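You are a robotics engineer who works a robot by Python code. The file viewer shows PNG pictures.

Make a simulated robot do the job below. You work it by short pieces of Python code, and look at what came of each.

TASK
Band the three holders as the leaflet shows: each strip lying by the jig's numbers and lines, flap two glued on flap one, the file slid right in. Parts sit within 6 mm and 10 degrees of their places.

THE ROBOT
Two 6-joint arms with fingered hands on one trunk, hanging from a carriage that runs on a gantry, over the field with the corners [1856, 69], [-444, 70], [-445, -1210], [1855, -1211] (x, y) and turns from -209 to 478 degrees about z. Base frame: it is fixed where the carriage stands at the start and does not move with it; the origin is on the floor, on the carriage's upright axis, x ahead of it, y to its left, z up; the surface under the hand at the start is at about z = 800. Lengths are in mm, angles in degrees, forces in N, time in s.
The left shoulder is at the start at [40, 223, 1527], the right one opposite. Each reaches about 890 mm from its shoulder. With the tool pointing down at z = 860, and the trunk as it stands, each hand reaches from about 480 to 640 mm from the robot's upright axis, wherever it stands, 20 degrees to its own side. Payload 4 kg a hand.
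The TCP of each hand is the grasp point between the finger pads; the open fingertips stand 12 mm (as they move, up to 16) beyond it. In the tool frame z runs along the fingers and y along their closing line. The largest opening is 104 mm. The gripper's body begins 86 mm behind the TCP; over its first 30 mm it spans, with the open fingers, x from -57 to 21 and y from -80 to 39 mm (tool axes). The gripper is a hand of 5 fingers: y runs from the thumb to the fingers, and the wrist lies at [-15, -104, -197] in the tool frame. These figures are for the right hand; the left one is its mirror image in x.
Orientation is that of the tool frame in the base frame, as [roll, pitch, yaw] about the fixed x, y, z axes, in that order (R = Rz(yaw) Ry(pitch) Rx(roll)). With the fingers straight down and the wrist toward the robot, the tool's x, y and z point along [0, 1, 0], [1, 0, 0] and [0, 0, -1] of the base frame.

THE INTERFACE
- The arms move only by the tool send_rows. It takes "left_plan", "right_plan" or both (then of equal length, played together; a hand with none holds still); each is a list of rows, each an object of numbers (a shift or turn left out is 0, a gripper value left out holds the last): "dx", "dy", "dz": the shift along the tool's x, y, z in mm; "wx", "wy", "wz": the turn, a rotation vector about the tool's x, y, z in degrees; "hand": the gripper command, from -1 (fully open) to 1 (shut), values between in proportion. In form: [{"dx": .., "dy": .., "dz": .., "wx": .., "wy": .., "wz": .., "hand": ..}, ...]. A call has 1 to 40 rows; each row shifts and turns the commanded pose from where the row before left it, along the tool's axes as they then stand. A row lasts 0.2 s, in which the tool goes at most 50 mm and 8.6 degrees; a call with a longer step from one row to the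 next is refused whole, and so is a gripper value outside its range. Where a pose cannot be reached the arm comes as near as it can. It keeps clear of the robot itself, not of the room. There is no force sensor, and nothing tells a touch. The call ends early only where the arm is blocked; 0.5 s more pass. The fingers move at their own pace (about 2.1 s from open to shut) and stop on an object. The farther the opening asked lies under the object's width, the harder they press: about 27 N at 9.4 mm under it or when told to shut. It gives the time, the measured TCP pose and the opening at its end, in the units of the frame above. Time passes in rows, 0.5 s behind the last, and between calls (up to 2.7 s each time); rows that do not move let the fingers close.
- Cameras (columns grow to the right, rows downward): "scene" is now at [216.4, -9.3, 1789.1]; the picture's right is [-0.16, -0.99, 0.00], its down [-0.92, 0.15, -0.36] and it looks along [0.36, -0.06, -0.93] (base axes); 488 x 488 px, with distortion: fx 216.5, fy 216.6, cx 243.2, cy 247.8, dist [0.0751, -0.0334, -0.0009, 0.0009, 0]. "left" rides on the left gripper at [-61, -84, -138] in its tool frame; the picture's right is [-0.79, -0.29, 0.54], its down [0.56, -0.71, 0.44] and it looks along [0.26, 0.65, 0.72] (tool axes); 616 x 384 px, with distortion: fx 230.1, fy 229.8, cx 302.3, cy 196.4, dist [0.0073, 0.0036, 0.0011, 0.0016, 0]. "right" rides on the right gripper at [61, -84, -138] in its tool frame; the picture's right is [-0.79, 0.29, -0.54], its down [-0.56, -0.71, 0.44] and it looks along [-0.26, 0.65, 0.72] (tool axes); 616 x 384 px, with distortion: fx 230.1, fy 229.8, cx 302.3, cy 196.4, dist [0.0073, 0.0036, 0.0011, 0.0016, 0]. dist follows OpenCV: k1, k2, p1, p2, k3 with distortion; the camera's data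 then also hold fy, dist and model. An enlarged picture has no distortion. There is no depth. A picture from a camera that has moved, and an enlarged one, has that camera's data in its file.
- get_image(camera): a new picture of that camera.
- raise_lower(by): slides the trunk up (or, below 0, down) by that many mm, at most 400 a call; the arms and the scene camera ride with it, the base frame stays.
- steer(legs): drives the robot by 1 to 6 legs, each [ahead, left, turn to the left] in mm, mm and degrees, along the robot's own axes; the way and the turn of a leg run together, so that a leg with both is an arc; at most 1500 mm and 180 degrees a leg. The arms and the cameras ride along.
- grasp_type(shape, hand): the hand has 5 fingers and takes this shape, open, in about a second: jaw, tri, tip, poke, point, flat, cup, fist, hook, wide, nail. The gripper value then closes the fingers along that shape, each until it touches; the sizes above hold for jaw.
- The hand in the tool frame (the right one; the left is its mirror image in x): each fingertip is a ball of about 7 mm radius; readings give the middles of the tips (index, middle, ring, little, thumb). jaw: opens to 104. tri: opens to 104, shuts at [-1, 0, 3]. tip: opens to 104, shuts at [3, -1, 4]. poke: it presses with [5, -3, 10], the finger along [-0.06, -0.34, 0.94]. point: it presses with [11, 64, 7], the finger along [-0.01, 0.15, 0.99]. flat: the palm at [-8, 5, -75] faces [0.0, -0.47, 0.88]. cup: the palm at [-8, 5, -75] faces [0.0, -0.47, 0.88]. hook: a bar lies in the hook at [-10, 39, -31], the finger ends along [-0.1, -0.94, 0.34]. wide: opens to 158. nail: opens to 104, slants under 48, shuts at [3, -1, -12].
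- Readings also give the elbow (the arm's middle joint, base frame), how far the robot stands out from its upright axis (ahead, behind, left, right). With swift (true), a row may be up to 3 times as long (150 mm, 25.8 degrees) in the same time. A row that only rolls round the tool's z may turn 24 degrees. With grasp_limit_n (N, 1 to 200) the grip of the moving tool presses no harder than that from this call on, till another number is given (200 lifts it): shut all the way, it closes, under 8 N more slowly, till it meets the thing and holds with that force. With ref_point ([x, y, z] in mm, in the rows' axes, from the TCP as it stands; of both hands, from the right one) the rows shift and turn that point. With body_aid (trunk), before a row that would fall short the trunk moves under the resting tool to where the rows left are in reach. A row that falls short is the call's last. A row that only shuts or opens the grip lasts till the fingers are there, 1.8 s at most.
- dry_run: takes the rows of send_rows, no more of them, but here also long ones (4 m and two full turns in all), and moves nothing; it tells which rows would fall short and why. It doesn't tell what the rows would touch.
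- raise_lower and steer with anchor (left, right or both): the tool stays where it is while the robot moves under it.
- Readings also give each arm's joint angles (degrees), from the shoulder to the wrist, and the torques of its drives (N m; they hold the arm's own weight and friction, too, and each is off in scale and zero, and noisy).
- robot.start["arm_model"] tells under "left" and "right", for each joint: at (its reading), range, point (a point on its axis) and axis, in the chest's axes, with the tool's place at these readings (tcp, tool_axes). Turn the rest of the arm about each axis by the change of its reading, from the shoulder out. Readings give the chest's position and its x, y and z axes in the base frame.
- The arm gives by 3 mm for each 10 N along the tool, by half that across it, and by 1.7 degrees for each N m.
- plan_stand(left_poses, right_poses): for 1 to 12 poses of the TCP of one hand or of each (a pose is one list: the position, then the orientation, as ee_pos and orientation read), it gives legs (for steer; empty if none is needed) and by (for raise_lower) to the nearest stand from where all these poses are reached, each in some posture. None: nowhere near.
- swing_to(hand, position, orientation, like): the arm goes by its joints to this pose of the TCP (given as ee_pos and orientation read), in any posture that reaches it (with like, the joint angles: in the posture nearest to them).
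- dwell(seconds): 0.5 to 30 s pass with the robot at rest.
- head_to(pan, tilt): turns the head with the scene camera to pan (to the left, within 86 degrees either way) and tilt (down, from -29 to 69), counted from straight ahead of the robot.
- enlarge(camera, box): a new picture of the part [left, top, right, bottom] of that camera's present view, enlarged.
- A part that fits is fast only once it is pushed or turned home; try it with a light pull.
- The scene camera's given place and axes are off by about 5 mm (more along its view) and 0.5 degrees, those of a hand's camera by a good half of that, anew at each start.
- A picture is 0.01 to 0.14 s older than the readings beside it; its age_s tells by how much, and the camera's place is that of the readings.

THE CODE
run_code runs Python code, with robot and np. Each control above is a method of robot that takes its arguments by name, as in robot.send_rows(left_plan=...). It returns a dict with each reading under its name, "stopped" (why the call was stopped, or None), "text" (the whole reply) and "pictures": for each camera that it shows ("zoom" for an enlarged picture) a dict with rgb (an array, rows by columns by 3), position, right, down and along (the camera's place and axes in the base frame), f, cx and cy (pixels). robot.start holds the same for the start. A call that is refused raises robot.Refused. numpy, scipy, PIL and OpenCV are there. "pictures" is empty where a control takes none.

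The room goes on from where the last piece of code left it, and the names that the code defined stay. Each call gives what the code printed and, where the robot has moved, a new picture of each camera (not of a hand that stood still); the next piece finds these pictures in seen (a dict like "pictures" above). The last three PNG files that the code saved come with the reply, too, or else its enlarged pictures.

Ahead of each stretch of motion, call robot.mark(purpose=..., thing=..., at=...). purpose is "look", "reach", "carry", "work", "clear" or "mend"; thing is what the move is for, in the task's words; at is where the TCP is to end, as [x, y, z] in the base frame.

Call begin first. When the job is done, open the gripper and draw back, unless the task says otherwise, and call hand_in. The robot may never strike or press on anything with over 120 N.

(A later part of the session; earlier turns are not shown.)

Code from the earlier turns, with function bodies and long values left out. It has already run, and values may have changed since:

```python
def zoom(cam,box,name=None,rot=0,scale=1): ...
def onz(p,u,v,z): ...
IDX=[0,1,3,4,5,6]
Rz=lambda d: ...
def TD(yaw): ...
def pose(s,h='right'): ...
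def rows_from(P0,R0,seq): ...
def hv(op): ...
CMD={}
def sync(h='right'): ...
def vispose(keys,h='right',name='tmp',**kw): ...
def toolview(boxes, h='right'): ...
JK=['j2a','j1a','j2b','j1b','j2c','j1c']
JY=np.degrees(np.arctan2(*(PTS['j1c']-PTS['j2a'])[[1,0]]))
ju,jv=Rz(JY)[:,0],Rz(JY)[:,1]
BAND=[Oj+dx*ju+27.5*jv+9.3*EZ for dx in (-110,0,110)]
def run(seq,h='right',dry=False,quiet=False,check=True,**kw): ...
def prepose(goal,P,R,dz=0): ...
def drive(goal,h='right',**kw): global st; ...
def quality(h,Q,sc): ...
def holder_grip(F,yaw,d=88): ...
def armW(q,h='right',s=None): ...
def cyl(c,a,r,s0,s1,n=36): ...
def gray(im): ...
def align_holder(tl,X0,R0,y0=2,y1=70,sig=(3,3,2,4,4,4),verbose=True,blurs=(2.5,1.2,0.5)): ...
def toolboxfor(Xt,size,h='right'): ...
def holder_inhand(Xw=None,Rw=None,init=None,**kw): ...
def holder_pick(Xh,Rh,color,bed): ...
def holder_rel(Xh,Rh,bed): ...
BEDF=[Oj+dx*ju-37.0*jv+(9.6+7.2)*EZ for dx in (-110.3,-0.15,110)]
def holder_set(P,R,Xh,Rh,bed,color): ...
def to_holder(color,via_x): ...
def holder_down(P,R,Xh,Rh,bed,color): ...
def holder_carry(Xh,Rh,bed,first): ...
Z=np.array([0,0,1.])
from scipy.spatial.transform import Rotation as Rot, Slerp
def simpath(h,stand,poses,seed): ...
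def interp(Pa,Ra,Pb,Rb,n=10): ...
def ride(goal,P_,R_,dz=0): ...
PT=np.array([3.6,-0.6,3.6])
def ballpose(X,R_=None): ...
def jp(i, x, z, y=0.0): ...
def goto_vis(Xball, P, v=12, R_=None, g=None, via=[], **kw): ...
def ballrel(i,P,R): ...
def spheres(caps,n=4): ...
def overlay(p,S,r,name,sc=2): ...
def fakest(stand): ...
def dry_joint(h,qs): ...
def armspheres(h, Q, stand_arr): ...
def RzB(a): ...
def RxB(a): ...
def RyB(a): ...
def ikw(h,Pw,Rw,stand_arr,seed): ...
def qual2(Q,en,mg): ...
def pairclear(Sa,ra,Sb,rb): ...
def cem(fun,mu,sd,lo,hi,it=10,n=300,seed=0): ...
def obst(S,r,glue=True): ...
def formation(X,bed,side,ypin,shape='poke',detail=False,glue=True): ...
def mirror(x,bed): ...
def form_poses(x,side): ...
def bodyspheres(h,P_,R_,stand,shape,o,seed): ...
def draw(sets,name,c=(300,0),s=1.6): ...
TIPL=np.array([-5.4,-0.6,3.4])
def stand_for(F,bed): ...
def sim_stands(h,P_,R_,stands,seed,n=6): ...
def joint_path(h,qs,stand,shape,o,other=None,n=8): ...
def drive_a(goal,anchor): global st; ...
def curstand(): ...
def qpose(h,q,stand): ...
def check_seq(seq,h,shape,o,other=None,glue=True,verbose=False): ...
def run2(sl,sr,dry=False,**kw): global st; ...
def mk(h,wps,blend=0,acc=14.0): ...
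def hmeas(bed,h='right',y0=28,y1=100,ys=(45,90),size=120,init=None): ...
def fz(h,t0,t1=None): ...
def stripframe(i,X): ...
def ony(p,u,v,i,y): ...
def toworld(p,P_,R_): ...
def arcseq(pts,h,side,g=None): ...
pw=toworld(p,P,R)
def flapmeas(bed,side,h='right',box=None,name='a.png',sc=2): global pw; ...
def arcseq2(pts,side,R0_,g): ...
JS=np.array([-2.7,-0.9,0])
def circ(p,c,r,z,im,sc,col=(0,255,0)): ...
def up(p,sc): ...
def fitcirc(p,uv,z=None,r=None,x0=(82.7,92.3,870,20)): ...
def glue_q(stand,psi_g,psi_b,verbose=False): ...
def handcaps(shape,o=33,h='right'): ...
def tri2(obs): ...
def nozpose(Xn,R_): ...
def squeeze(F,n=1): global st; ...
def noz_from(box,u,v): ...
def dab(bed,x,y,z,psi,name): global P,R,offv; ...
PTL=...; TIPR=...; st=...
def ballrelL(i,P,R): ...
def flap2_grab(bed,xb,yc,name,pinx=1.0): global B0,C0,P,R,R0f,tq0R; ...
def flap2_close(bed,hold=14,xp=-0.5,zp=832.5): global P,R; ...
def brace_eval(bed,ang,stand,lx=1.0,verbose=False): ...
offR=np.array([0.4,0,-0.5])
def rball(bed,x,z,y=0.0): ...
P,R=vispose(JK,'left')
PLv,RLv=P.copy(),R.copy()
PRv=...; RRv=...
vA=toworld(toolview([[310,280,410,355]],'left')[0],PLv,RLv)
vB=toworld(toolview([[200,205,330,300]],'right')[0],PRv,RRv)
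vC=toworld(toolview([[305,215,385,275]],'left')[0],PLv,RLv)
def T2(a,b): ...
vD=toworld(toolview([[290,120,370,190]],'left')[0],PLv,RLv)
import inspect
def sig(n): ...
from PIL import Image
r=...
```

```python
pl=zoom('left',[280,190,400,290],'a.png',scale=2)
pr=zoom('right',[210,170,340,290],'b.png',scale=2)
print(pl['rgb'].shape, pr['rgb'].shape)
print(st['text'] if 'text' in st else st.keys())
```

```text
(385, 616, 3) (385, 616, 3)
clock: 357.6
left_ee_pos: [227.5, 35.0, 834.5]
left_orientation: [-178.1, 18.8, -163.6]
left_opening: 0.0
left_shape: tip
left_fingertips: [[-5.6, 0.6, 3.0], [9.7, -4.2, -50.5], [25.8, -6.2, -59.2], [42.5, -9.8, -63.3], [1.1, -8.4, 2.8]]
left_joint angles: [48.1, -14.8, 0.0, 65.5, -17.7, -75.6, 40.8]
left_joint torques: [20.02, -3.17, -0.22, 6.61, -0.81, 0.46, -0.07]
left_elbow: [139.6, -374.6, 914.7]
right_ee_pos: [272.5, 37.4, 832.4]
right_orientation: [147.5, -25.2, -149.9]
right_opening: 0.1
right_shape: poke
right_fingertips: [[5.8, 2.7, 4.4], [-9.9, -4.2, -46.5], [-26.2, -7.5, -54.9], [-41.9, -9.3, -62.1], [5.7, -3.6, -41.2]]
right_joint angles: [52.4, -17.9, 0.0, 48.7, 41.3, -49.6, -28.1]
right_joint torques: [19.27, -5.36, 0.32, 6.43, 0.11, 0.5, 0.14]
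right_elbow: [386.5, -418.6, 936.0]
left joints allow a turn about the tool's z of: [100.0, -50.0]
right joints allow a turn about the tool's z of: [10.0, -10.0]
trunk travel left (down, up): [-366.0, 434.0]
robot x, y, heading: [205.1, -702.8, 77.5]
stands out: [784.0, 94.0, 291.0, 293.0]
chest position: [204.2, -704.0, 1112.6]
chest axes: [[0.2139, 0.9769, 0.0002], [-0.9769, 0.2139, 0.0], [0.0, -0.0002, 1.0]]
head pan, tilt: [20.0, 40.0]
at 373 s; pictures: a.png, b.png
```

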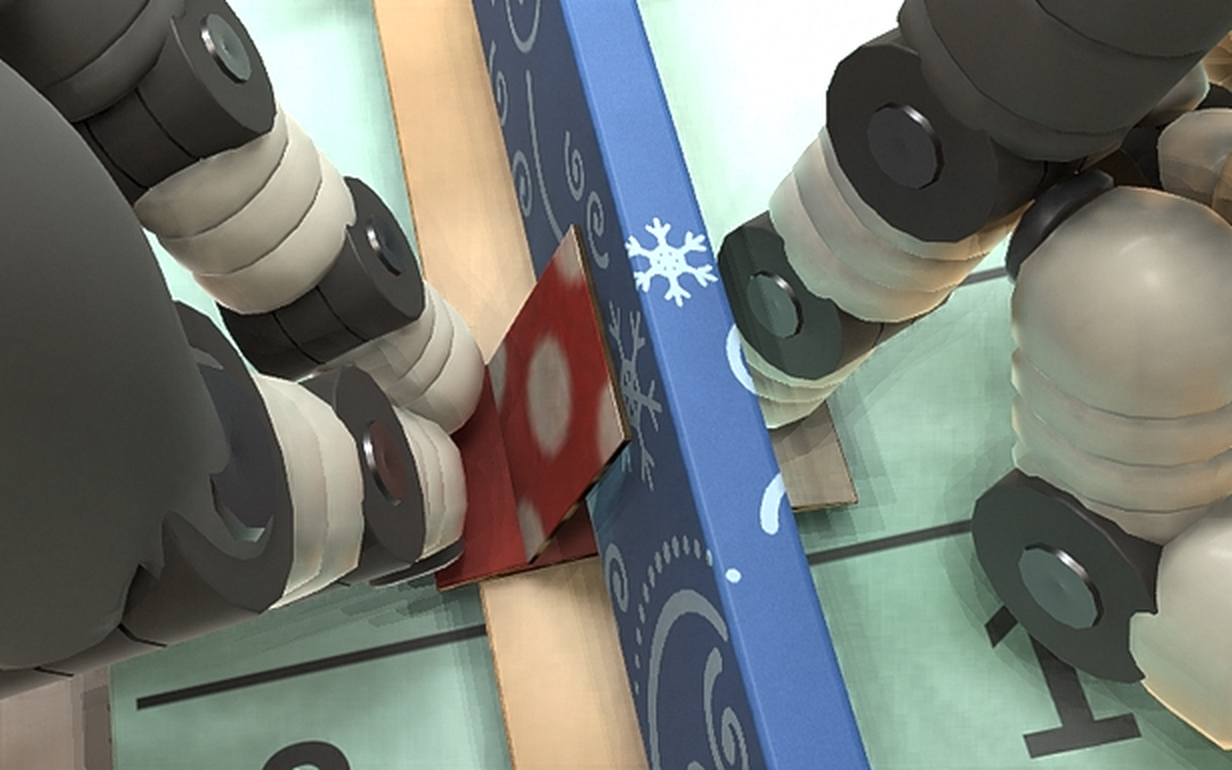

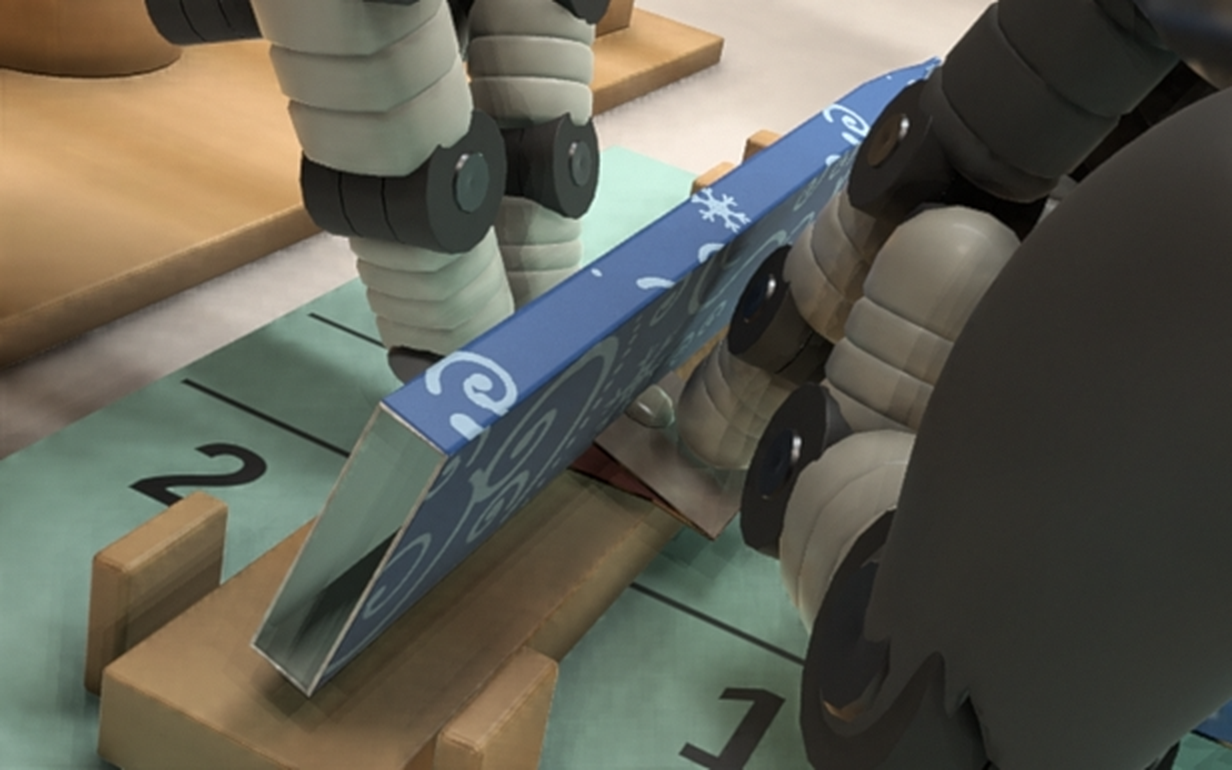

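```python
P,R=vispose(JK,'left')
flapmeas(0,-1,h='left',box=[270,120,410,360],name='a.png',sc=2)
print(pw['rgb'].shape)
print(BAND,BEDF,JS,TIPR,TIPL,PT,PTL,offR)
```

```text
vis [231.39  35.7  833.08] [-177.94   18.75 -163.45] n 1 rms 0.00 read [227.91  34.75 833.64] vis-cmd [ 3.9   1.64 -1.55]
(385, 616, 3)
[array([252.08,  34.69, 822.27]), array([361.59,  45.11, 822.27]), array([471.1 ,  55.53, 822.27])] [array([257.89, -29.55, 829.77]), array([367.55, -19.11, 829.77]), array([477.2 ,  -8.68, 829.77])] [-2.7 -0.9  0. ] [ 5.1 -0.6  3. ] [-5.4 -0.6  3.4] [ 3.6 -0.6  3.6] [-3.6 -0.6  3.6] [ 0.4  0.  -0.5]
at 375 s; pictures: a.png
```

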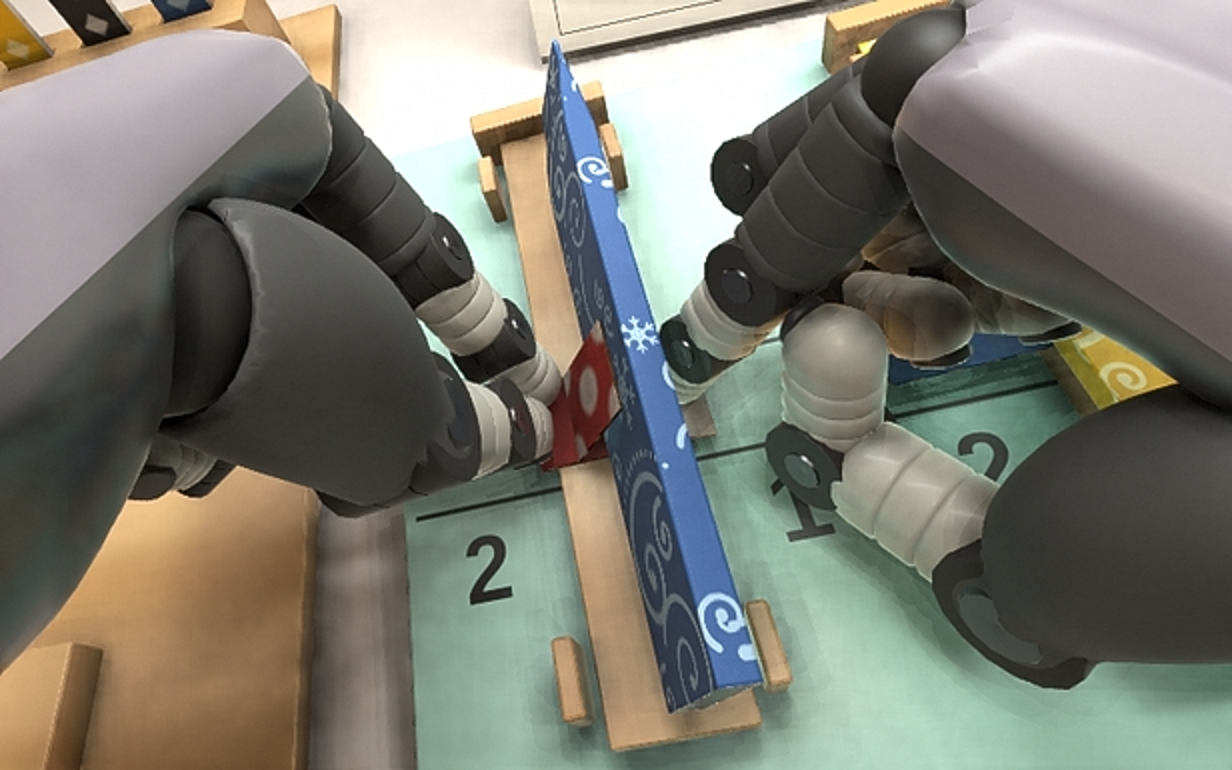

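```python
for nm,(u,v),y in [('rear',(555,40),95),('UL',(716,688),-61.8),('UR',(757,683),-61.8),('LL',(670,710),-61.8)]:
    print(nm,ony(pw,u/2,v/2,0,y))
SS=curstand()
Pr,Rr=pose(st,'right')
oth=bodyspheres('right',Pr,Rr,SS,'poke',0,st['right_joint angles'])
seed=st['left_joint angles']
def Ryv(a): return Rot.from_rotvec(np.radians(a)*jv).as_matrix()
def Rxu(a): return Rot.from_rotvec(np.radians(a)*ju).as_matrix()
for y in (35,-35):
  for dyaw in (0,10,20):
    for ty in (-15,0,15):
      for tx in (-30,-15,0,15,30):
        Rn=Ryv(ty)@Rxu(tx)@TD(JY-90+dyaw)
        Pn=jp(0,8.5,849,y)+JS-Rn@PTL
        S,r,q,ql=bodyspheres('left',Pn,Rn,SS,'tip',22,seed)
        c=pairclear(S[None],r,oth[0][None],oth[1])[0]
        if ql>-5: print(y,dyaw,ty,tx,q[IDX].round(),'qual %.0f other %.0f obst %.0f'%(ql,c,obst(S[None],r).min()))
```

```text
rear [ 10.    95.   853.04]
UL [  7.13 -61.8  856.66]
UR [ 13.14 -61.8  853.71]
LL [ -1.14 -61.8  833.79]
35 0 -15 30 [ 52.  -4.  63.  35. -69. -75.] qual 19 other -8 obst 6
35 0 0 30 [ 58.  -9.  55.  19. -74. -75.] qual 11 other -15 obst 8
35 0 15 30 [ 65. -14.  41.   4. -74. -75.] qual -3 other -19 obst 3
35 10 -15 15 [ 61.  -2.  50.  39. -71. -62.] qual 6 other 7 obst 5
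35 10 -15 30 [ 49.  -5.  68.  31. -65. -65.] qual 24 other -3 obst 5
35 10 0 30 [ 54. -10.  61.  15. -70. -66.] qual 17 other -10 obst 9
35 10 15 30 [ 60. -14.  49.   0. -71. -66.] qual 5 other -18 obst 5
35 20 -15 15 [ 56.  -4.  57.  34. -68. -51.] qual 13 other 11 obst 4
35 20 -15 30 [ 46.  -7.  71.  26. -60. -55.] qual 25 other 2 obst 3
35 20 0 15 [ 62.  -8.  48.  18. -72. -50.] qual 4 other 5 obst 8
35 20 0 30 [ 51. -11.  65.  11. -65. -56.] qual 19 other -8 obst 8
35 20 15 30 [ 56. -16.  55.  -4. -68. -58.] qual 11 other -19 obst 6
-35 0 -15 0 [ 61.  -2.  52.  47. -90. -61.] qual 8 other 4 obst 5
-35 0 -15 15 [ 49.  -5.  73.  38. -86. -63.] qual 22 other 7 obst 5
-35 0 -15 30 [ 40.  -9.  86.  29. -78. -69.] qual 18 other 6 obst 6
-35 0 0 0 [ 68.  -7.  40.  31. -91. -60.] qual -4 other -9 obst 9
-35 0 0 15 [ 55. -10.  65.  21. -91. -64.] qual 17 other -2 obst 9
-35 0 0 30 [ 46. -15.  79.  12. -85. -72.] qual 9 other -4 obst 8
-35 0 15 15 [ 62. -15.  52.   6. -92. -65.] qual 8 other -16 obst 4
-35 0 15 30 [ 51. -19.  69.  -3. -87. -75.] qual 3 other -15 obst 3
-35 10 -15 0 [ 56.  -3.  60.  43. -87. -50.] qual 16 other 6 obst 4
-35 10 -15 15 [ 46.  -6.  78.  34. -82. -53.] qual 26 other 6 obst 5
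-35 10 -15 30 [ 37. -10.  88.  25. -73. -61.] qual 13 other 6 obst 5
-35 10 0 0 [ 62.  -8.  51.  26. -91. -50.] qual 7 other -3 obst 9
-35 10 0 15 [ 52. -12.  70.  17. -88. -55.] qual 18 other 1 obst 9
-35 10 0 30 [ 43. -16.  82.   9. -80. -64.] qual 5 other -1 obst 9
-35 10 15 15 [ 58. -17.  59.   1. -90. -57.] qual 11 other -11 obst 5
-35 10 15 30 [ 48. -21.  73.  -7. -83. -68.] qual -2 other -13 obst 5
-35 20 -15 -15 [ 66.  -1.  40.  46. -87. -41.] qual -4 other -5 obst 5
-35 20 -15 0 [ 52.  -4.  67.  37. -85. -39.] qual 23 other 5 obst 5
-35 20 -15 15 [ 43.  -8.  81.  28. -78. -44.] qual 21 other 6 obst 4
-35 20 -15 30 [ 35. -12.  91.  20. -68. -52.] qual 7 other 7 obst 3
-35 20 0 0 [ 58.  -9.  58.  20. -90. -40.] qual 14 other -2 obst 9
-35 20 0 15 [ 49. -13.  74.  11. -84. -47.] qual 13 other 4 obst 8
-35 20 0 30 [ 40. -18.  85.   4. -74. -56.] qual -0 other 3 obst 8
-35 20 15 0 [ 66. -14.  43.   5. -89. -41.] qual -1 other -13 obst 5
-35 20 15 15 [ 54. -18.  63.  -4. -86. -49.] qual 7 other -7 obst 5
at 375 s; pictures: none, as the robot has not moved
```

```python
res=[]
for y in (-50,-42,40,50,58):
  for dyaw in (0,8,15):
    for ty in (0,6,12):
      for tx in (5,12,18,24,32,40):
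        Rn=Ryv(ty)@Rxu(tx)@TD(JY-90+dyaw)
        Pn=jp(0,8.5,849,y)+JS-Rn@PTL
        S,r,q,ql=bodyspheres('left',Pn,Rn,SS,'tip',20,seed)
        c=pairclear(S[None],r,oth[0][None],oth[1])[0]
        res.append((min(ql,c),y,dyaw,ty,tx,ql,c,obst(S[None],r).min(),*q[IDX]))
res=np.array(res); np.set_printoptions(suppress=True,linewidth=160)
print(res[np.argsort(-res[:,0])[:25]].round())
```

```text
[[  4. -42.  15.   0.  12.  17.   4.   9.  51. -12.  72.  15. -88. -49.]
 [  4. -42.  15.   0.  18.  11.   4.   9.  47. -14.  77.  12. -86. -53.]
 [  3.  50.  15.   0.  24.   6.   3.   9.  60.  -9.  50.  17. -67. -60.]
 [  3. -50.  15.   0.   5.  16.   3.   9.  54. -11.  67.  19. -92. -46.]
 [  2.  40.  15.   0.  18.   2.   4.   9.  63.  -8.  46.  19. -71. -57.]
 [  2.  58.  15.   0.  24.   2.  10.   9.  62.  -8.  46.  18. -65. -60.]
 [  2. -42.   8.   0.  12.  17.   2.   9.  53. -11.  69.  19. -91. -55.]
 [  2. -50.  15.   0.  12.  15.   2.   9.  49. -13.  74.  15. -90. -49.]
 [  1. -42.   8.   0.  18.  15.   1.   9.  49. -13.  74.  15. -88. -58.]
 [  1. -42.  15.   0.  24.   6.   1.   9.  44. -16.  82.   9. -82. -56.]
 [  1. -50.   8.   0.   5.  14.   1.   9.  56. -10.  63.  23. -94. -52.]
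 [  1. -42.  15.   0.   5.  17.   1.   9.  55. -10.  65.  20. -91. -46.]
 [  0. -50.  15.   0.  18.   9.   0.   9.  46. -15.  79.  11. -87. -53.]
 [  0.  50.   8.   0.  24.   1.   0.   9.  64.  -8.  45.  21. -69. -67.]
 [  0. -50.   8.   0.  12.  16.   0.   9.  52. -12.  71.  18. -92. -55.]
 [ -0.  58.  15.   0.  32.  12.  -0.   9.  56. -10.  56.  15. -62. -63.]
 [ -1. -42.  15.   6.  12.  14.  -1.   8.  53. -14.  68.   9. -90. -50.]
 [ -1. -50.  15.   0.  24.   4.  -1.   9.  42. -16.  84.   8. -83. -57.]
 [ -1. -42.   8.   0.  24.   9.  -1.   9.  46. -15.  79.  12. -85. -62.]
 [ -1.  50.  15.   6.  24.   1.  -1.   8.  63. -10.  45.  11. -68. -60.]
 [ -1. -50.   0.   0.  12.  14.  -1.   9.  54. -11.  67.  22. -94. -62.]
 [ -1. -50.  15.   6.   5.  15.  -1.   8.  56. -13.  63.  13. -93. -46.]
 [ -1. -50.   8.   0.  18.  13.  -1.   9.  48. -13.  77.  15. -89. -58.]
 [ -1. -42.   0.   0.  18.  17.  -1.   8.  52. -12.  71.  19. -91. -65.]
 [ -1. -50.   0.   0.  18.  15.  -1.   8.  51. -12.  73.  18. -93. -65.]]
at 375 s; pictures: none, as the robot has not moved
```

```python
def closest(A,B):
    d=np.linalg.norm(A[0][:,None]-B[0][None],axis=2)-A[1][:,None]-B[1][None]
    i,j=np.unravel_index(d.argmin(),d.shape); return d[i,j].round(1),stripframe(0,A[0][i]-JS).round(),A[1][i],stripframe(0,B[0][j]-JS).round(),B[1][j]
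for (y,dyaw,ty,tx) in [(35,0,0,24),(35,0,10,28),(-35,0,0,15),(-35,0,10,15),(-42,15,0,12),(50,8,6,28)]:
    Rn=Ryv(ty)@Rxu(tx)@TD(JY-90+dyaw); Pn=jp(0,8.5,849,y)+JS-Rn@PTL
    A=bodyspheres('left',Pn,Rn,SS,'tip',20,seed); print((y,dyaw,ty,tx),round(A[3]),closest(A,oth))
ball=Pr+Rr@TIPR; print('right ball',stripframe(0,ball-JS),'finger dir',Rz(-JY)@Rr@np.array([2.6,12.6,-38])/40)
for rz in (-30,-15,0,15,30):
  for rx in (-10,0,15):
    for ry in (0,8):
        R2=Rz(rz)@Rxu(rx)@Ryv(ry)@Rr; P2=ball-R2@TIPR
        B=bodyspheres('right',P2,R2,SS,'poke',0,st['right_joint angles'])
        if B[3]<0: continue
        out=[]
        for (y,dyaw,ty,tx) in [(35,5,8,28),(-35,5,8,15)]:
            Rn=Ryv(ty)@Rxu(tx)@TD(JY-90+dyaw); Pn=jp(0,8.5,849,y)+JS-Rn@PTL
            A=bodyspheres('left',Pn,Rn,SS,'tip',20,seed); out.append(closest(A,B)[0])
        print(rz,rx,ry,'qual',round(B[3]),'obst',obst(B[0][None],B[1]).round()[0][np.linalg.norm(B[0]-ball,axis=1)>25].min(),out)
```

```text
(35, 0, 0, 24) 2 (np.float64(-9.3), array([ 40.,   3., 902.]), np.float64(12.0), array([ 43.,  -4., 890.]), np.float64(12.0))
(35, 0, 10, 28) -1 (np.float64(-17.2), array([ 49., -11., 911.]), np.float64(12.0), array([ 52.,  -5., 911.]), np.float64(12.0))
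(-35, 0, 0, 15) 17 (np.float64(-1.7), array([ 31., -16., 903.]), np.float64(11.0), array([ 43.,  -4., 890.]), np.float64(12.0))
(-35, 0, 10, 15) 13 (np.float64(-10.7), array([ 46.,  -4., 922.]), np.float64(11.0), array([ 52.,  -5., 911.]), np.float64(12.0))
(-42, 15, 0, 12) 17 (np.float64(4.1), array([ 34., -43., 866.]), np.float64(10.0), array([ 58., -48., 855.]), np.float64(12.0))
(50, 8, 6, 28) 2 (np.float64(-9.4), array([ 46.,   8., 916.]), np.float64(12.0), array([ 52.,  -5., 911.]), np.float64(12.0))
right ball [ 17.59  -0.03 831.99] finger dir [ 0.42 -0.07  0.91]
0 0 0 qual 5 obst 9.0 [np.float64(-17.8), np.float64(-6.7)]
0 0 8 qual 2 obst -0.0 [np.float64(-11.4), np.float64(0.4)]
0 15 0 qual 6 obst 8.0 [np.float64(-8.4), np.float64(-8.2)]
0 15 8 qual 3 obst -1.0 [np.float64(-4.6), np.float64(-1.4)]
at 375 s; pictures: none, as the robot has not moved
```

```python
sync('left'); sync('right')
Rg=Ryv(1)@Rxu(13)@TD(JY-90+13)
Pg=jp(0,8.0,848.5,-40)+JS-Rg@PTL
P0,R0=CMD['left']
sl_=Slerp([0,1],Rot.from_matrix([R0,Rg]))
up_=Rg@np.array([0,0,-1.])
wps=[dict(p=P0+Z*10-ju*4,v=8),dict(p=P0+Z*35-ju*16-jv*12,R=sl_(0.15).as_matrix(),v=20,w=8),dict(p=Pg+Z*32-ju*22,R=sl_(0.8).as_matrix(),g=hv(22),v=25,w=8),dict(p=Pg+Z*21-jv*2,R=Rg,g=hv(22),v=12,w=8)]
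seq=mk('left',wps,blend=8)
o=check_seq(seq,'left','tip',20,other=oth,verbose=True)
print(robot.dry_run(left_plan=rows_from(*CMD['left'],seq))['text'].split('\n')[0])
```

```text
[[225.  35. 842.  48. -14.  67. -17. -77.  40.  11.  -1.  24.]
 [221.  32. 850.  48. -14.  69. -16. -78.  37.  12.   8.  31.]
 [215.  25. 863.  48. -14.  73. -13. -80.  28.  13.  23.  39.]
 [214.  20. 871.  48. -13.  76. -10. -82.  20.  13.  31.  41.]
 [218.  16. 872.  47. -13.  77.  -7. -82.  12.  14.  32.  36.]
 [221.  13. 874.  47. -13.  78.  -4. -83.   5.  14.  33.  32.]
 [225.  10. 876.  48. -12.  78.  -1. -84.  -3.  15.  34.  28.]
 [228.   6. 878.  48. -12.  79.   2. -85. -10.  16.  36.  25.]
 [231.   3. 880.  49. -12.  79.   5. -86. -18.  16.  37.  23.]
 [235.  -0. 882.  49. -12.  79.   8. -88. -25.  17.  39.  22.]
 [238.  -4. 884.  50. -12.  79.  10. -90. -32.  18.  40.  22.]
 [244.  -5. 882.  51. -12.  77.  12. -90. -37.  18.  38.  17.]
 [253.  -5. 878.  52. -12.  75.  14. -91. -45.  17.  33.  11.]
 [261.  -5. 874.  53. -13.  72.  15. -91. -51.  17.  30.   8.]]
min qual 11 obst -1 other 8
every row is in reach
at 377 s; pictures: scene
```

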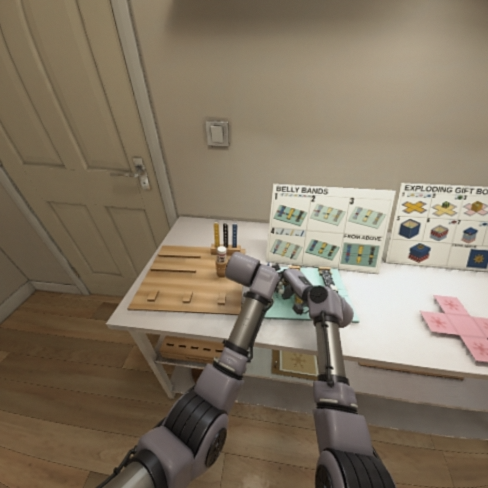

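```python
robot.mark(purpose='mend',thing='blue holder',at=[float(v) for v in seq[-1][0].round()])
run(seq,'left',check=False,grasp_limit_n=4)
P,R=vispose(JK,'left')
print(ballrelL(0,P,R))
pr=zoom('right',[210,160,340,290],'b.png',scale=2)
flapmeas(0,-1,h='left',box=[200,150,420,330],name='a.png',sc=2)
```

```text
stopped: None | t 380.7 | pos [260.6, -5.7, 873.6] ori [177.9, -13.2, 108.6] open 20.6 tip
   q [52.6, -13.0, 0.0, 72.2, 14.4, -91.1, -51.1] chest [204.3, -704.2, 1112.6] tips [[-7.5, 17.2, 3.9], [10.1, -4.0, -48.1], [26.0, -6.8, -56.0], [42.2, -9.8, -61.7], [0.3, -18.6, 2.8]]
   rows 14 meas-cmd [-0.32 -1.15 -0.23] rot [ 0.33 -0.02  0.03]
vis [264.81  -5.55 872.72] [178.18 -13.21 108.54] n 2 rms 0.01 read [261.53  -4.51 872.24] vis-cmd [ 3.89 -1.   -1.11]
[[ 27.2  -43.71 867.74]
 [ -9.4  -44.42 869.48]]
at 381 s; pictures: scene, left, b.png, a.png
```

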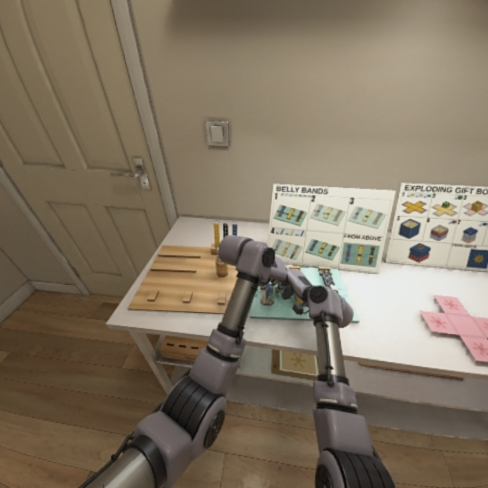

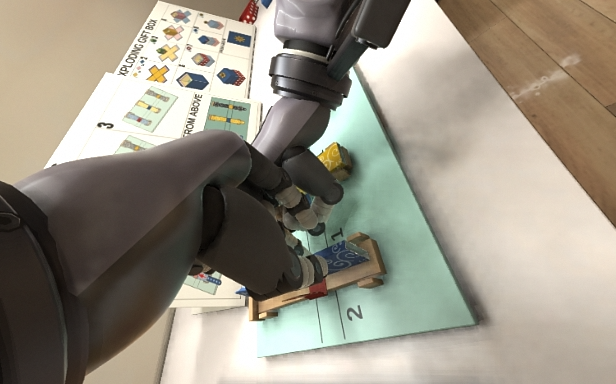

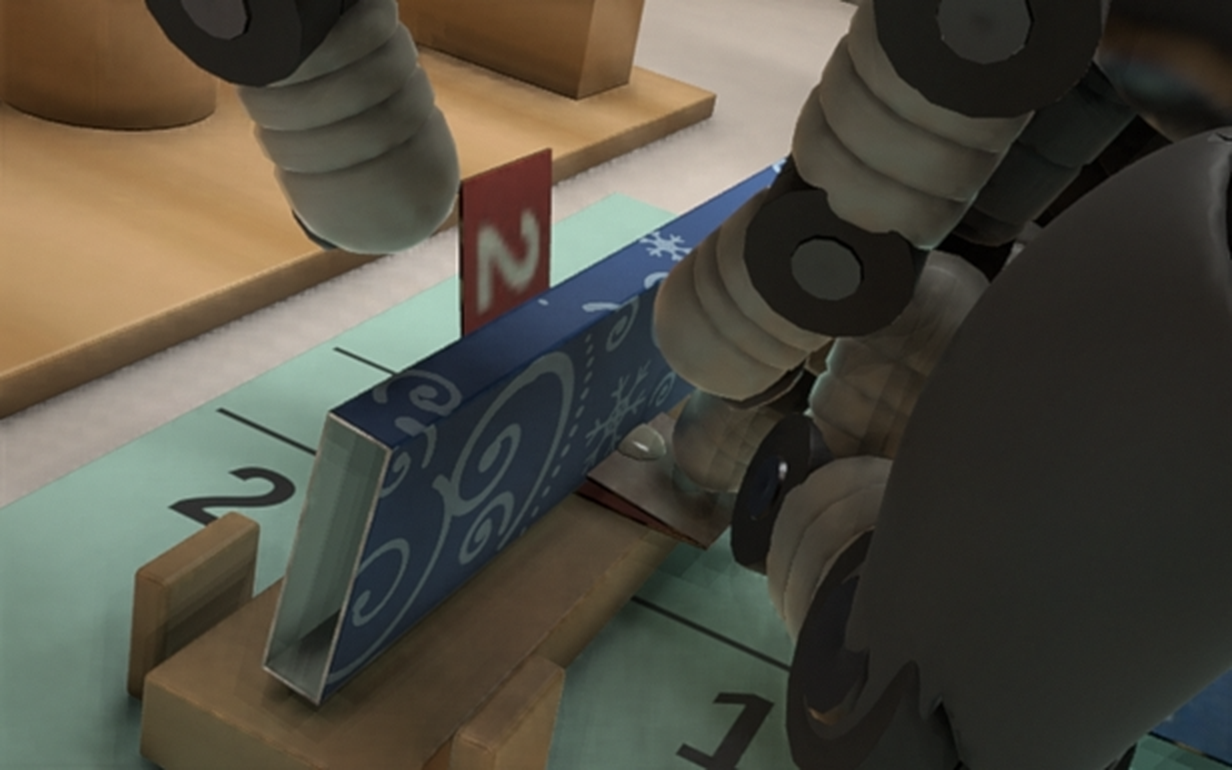

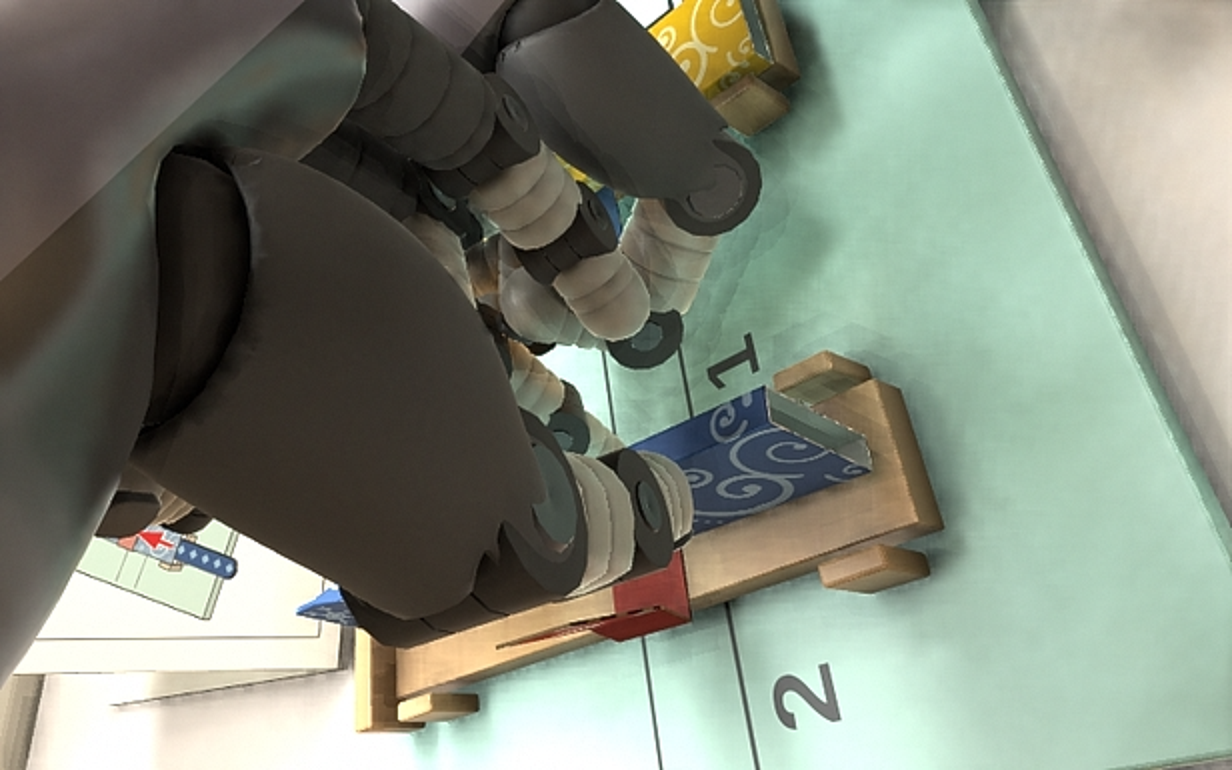

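```python
for nm,(u,v),y in [('UL',(765,389),-61.8),('UR',(769,387),-61.8),('LL',(872,471),-61.8),('LR',(866,436),-61.8),('rear top',(297,609),95),("A' front",(692,621),-12.3),("B' front",(619,642),-12.3),('flap2 end',(497,646),9)]:
    print(nm,ony(pw,u/2,v/2,0,y))
# right camera (reading frame + JS)
prv=dict(pr); prv['position']=np.array(pr['position'])-JS
for nm,(u,v),y in [('UL',(330,413),-61.8),('UR',(390,450),-61.8),('LL',(264,666),-61.8),('LR',(318,706),-61.8),('f2 end front',(461,183),-12.3),('f2 end rear',(552,149),8),('B',(706,548),-12.3)]:
    print('R',nm,ony(prv,u/2,v/2,0,y))
print(st['right_joint torques'],st['right_fingertips'][0])
```

```text
UL [  5.97 -61.8  854.97]
UR [  6.64 -61.8  853.6 ]
LL [ -3.86 -61.8  826.29]
LR [  3.08 -61.8  824.77]
rear top [  7.15  95.   851.47]
A' front [-18.37 -12.3  823.72]
B' front [-23.25 -12.3  845.98]
flap2 end [-19.95   9.   857.52]
R UL [  4.03 -61.8  862.17]
R UR [  9.86 -61.8  861.29]
R LL [  0.6  -61.8  835.55]
R LR [  6.47 -61.8  834.32]
R f2 end front [-17.32 -12.3  862.21]
R f2 end rear [-17.12   8.   862.  ]
R B [ 21.81 -12.3  829.77]
[19.31, -4.81, 0.39, 6.19, 0.15, 0.47, 0.14] [4.7, -0.4, 3.3]
at 381 s; pictures: none, as the robot has not moved
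```

```python
Pc=CMD['left'][0]-ju*1.9+jv*3-Z*20.5
robot.mark(purpose='mend',thing='blue holder',at=[float(v) for v in Pc.round()])
seq=mk('left',[dict(p=Pc,g=hv(19),v=9)])
seq+=[(Pc,Rg,hv(0))]
run(seq,'left',check=False,grasp_limit_n=4.5)
pr=zoom('right',[210,160,340,290],'b.png',scale=1.5)
if 3<st['left_opening']<12:
    run(mk('left',[dict(p=Pc+Z*12-ju*1.5,v=5)]),'left',check=False)
pr=zoom('right',[200,150,350,300],'c.png',scale=2)
```

```text
stopped: None | t 383.0 | pos [260.1, -2.4, 854.1] ori [178.0, -13.1, 108.7] open 0.8 tip
   q [51.4, -12.5, 0.0, 70.8, 14.8, -88.6, -51.9] chest [204.2, -704.2, 1112.6] tips [[-6.8, 6.1, 4.9], [10.0, -3.9, -50.6], [26.4, -7.3, -58.7], [42.1, -10.2, -64.8], [0.6, -10.0, 2.6]]
   rows 4 meas-cmd [ 1.36 -0.66  0.77] rot [0.21 0.04 0.15]
at 383 s; pictures: scene, left, b.png, c.png
```

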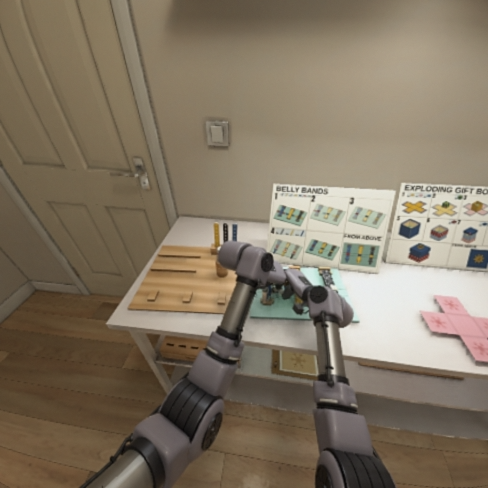

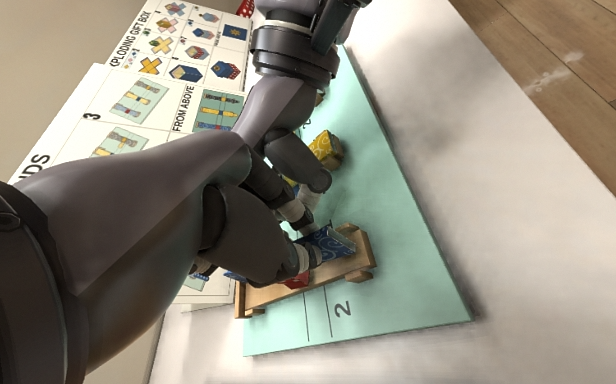

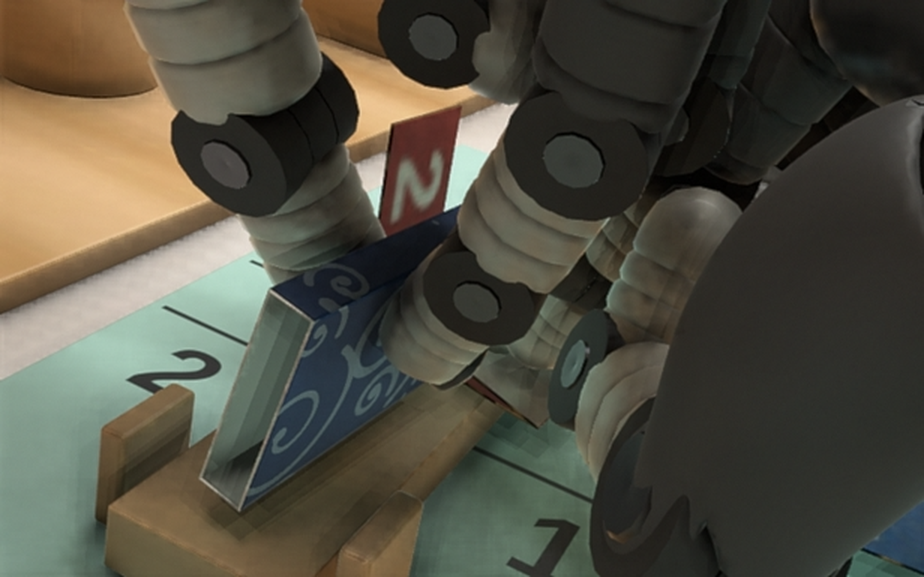

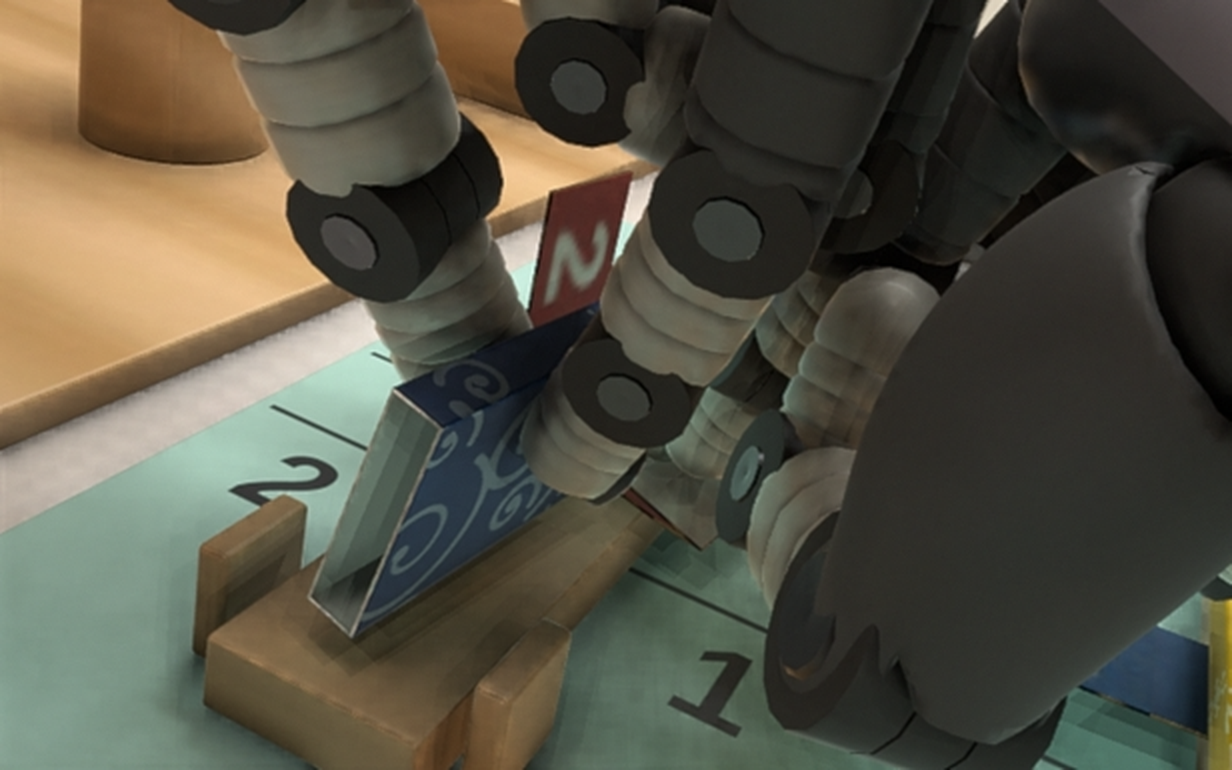

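```python
Pc=CMD['left'][0]
run(mk('left',[dict(p=Pc+Z*14-ju*3,v=5)]),'left',check=False)
pr=zoom('right',[200,150,350,300],'c.png',scale=2)
P,R=vispose(JK,'left')
flapmeas(0,-1,h='left',box=[200,170,400,330],name='a.png',sc=2)
```

```text
stopped: None | t 384.2 | pos [257.9, -1.7, 866.8] ori [177.9, -13.1, 108.8] open 0.4 tip
   q [52.4, -12.2, 0.0, 71.5, 15.1, -90.2, -51.4] chest [204.2, -704.1, 1112.6] tips [[-6.8, 6.1, 4.9], [10.1, -3.2, -56.2], [26.5, -5.0, -62.9], [41.6, -8.3, -68.0], [0.6, -10.0, 2.6]]
   rows 3 meas-cmd [ 2.14  0.33 -0.53] rot [ 0.24 -0.05  0.23]
vis [259.53  -1.75 866.71] [178.04 -13.09 108.94] n 1 rms 0.00 read [255.32  -0.27 867.38] vis-cmd [ 3.77  0.27 -0.62]
at 384 s; pictures: scene, left, c.png, a.png
```

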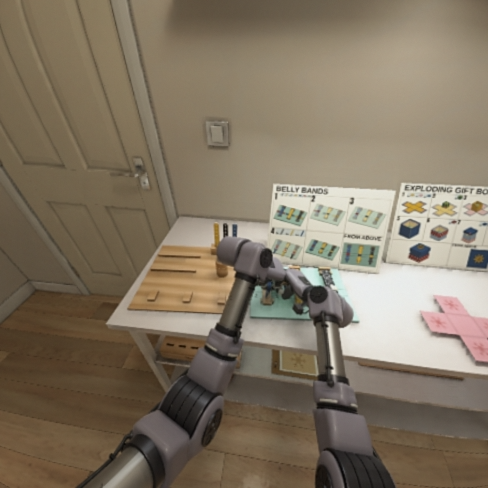

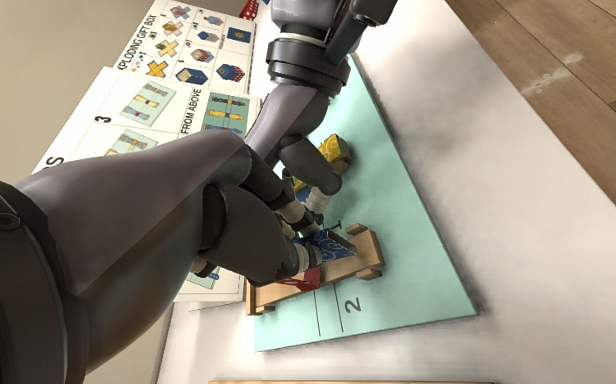

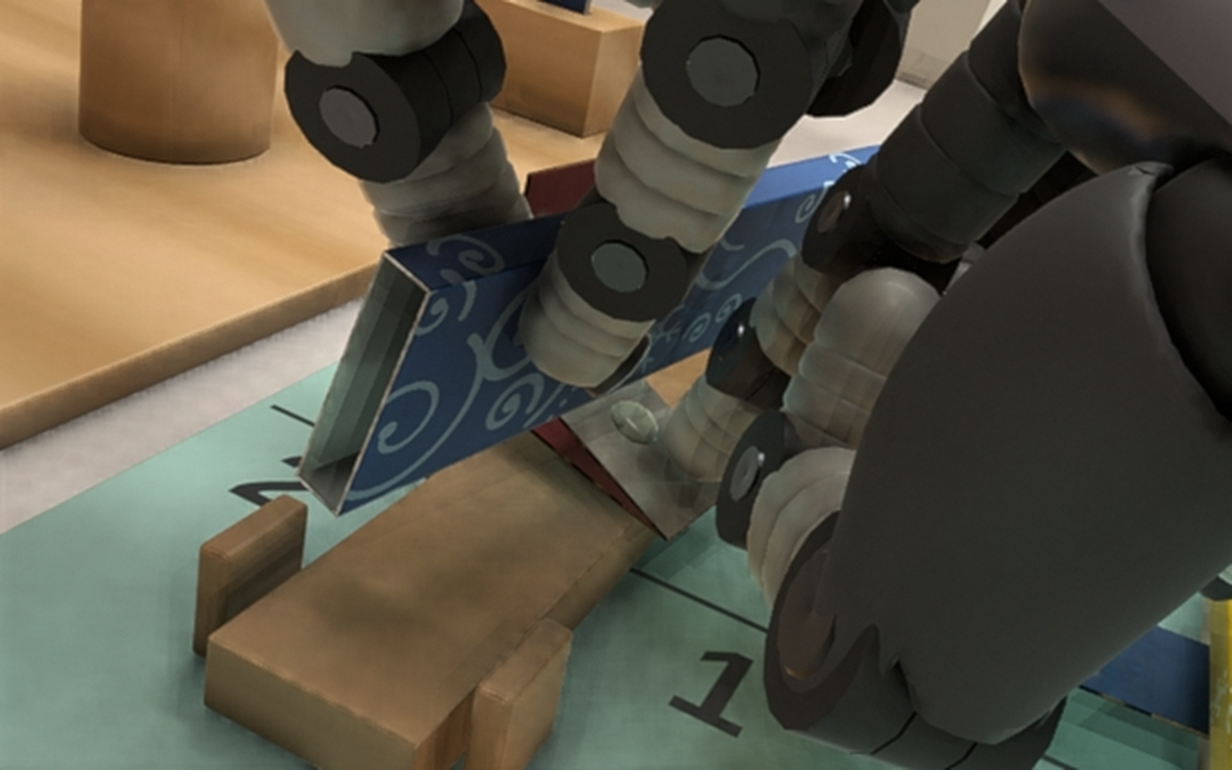

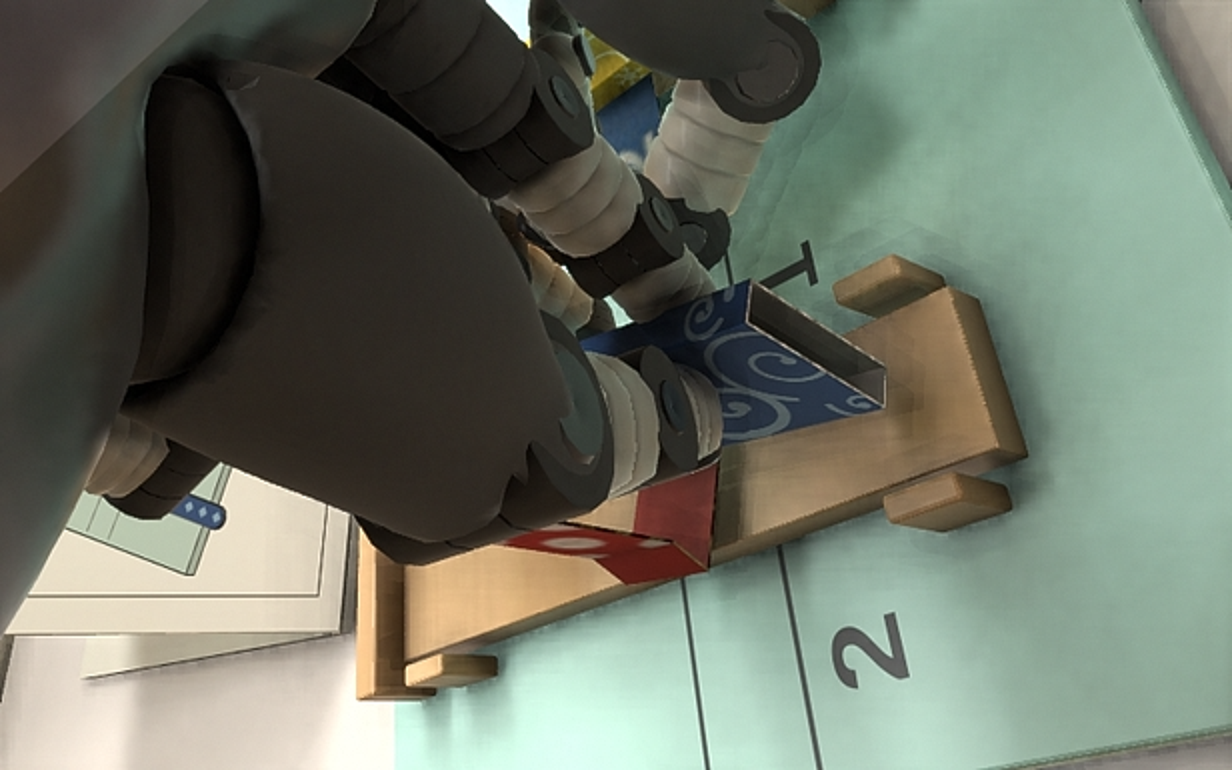

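```python
P0,R0=CMD['left']
R1=Rz(11)@R0
Pt=np.array([135.,-42.,868.])
wps=[dict(p=P0+Z*34-ju*5,R=Rz(5)@R0,v=12),dict(p=np.r_[P0[:2]-ju[:2]*55-jv[:2]*12,P0[2]+36],R=R1,v=25),dict(p=Pt+Z*8,R=R1,v=25)]
seq=mk('left',wps,blend=10)
o=check_seq(seq,'left','tip',8,other=oth,verbose=True)
print(robot.dry_run(left_plan=rows_from(*CMD['left'],seq))['text'].split('\n')[0])
assert o[:,-3].min()>1
robot.mark(purpose='mend',thing='blue holder',at=[float(v) for v in seq[-1][0].round()])
run(seq,'left',check=False)
pr=zoom('right',[200,170,340,290],'c.png',scale=2)
pr2=zoom('right',[60,100,300,280],'b.png',scale=2)
flapmeas(0,-1,h='left',box=[180,150,420,340],name='a.png',sc=2)
```

```text
[[ 254.   -2.  878.   53.  -12.   73.   14.  -91.  -50.   17.   34.   15.]
 [ 252.   -2.  890.   53.  -12.   74.   13.  -92.  -48.   16.   45.   18.]
 [ 249.   -3.  899.   54.  -13.   75.   12.  -93.  -46.   15.   55.   24.]
 [ 233.   -9.  902.   52.  -12.   79.   12.  -95.  -45.   13.   57.   39.]
 [ 210.  -17.  903.   50.  -10.   84.   11.  -97.  -43.   11.   60.   61.]
 [ 188.  -24.  897.   47.   -8.   88.   13.  -99.  -42.    9.   63.   81.]
 [ 166.  -31.  889.   45.   -6.   92.   15. -100.  -42.    8.   58.   98.]
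 [ 146.  -38.  880.   43.   -3.   95.   18. -101.  -42.    7.   50.  115.]
 [ 135.  -42.  876.   41.   -1.   97.   20. -101.  -42.    7.   45.  124.]]
min qual 7 obst 34 other 15
every row is in reach
stopped: None | t 386.6 | pos [135.6, -42.0, 877.1] ori [178.4, -12.9, 119.7] open 0.4 tip
   q [41.5, -1.6, 0.0, 96.5, 19.2, -101.5, -41.8] chest [204.3, -704.2, 1112.6] tips [[-6.8, 6.1, 4.9], [10.1, -3.2, -56.2], [26.5, -5.0, -62.9], [42.4, -8.0, -69.0], [-0.2, -10.4, 4.8]]
   rows 9 meas-cmd [0.6 0.  1.1] rot [-0.17  0.32  0.24]
at 387 s; pictures: scene, left, c.png, b.png, a.png
```

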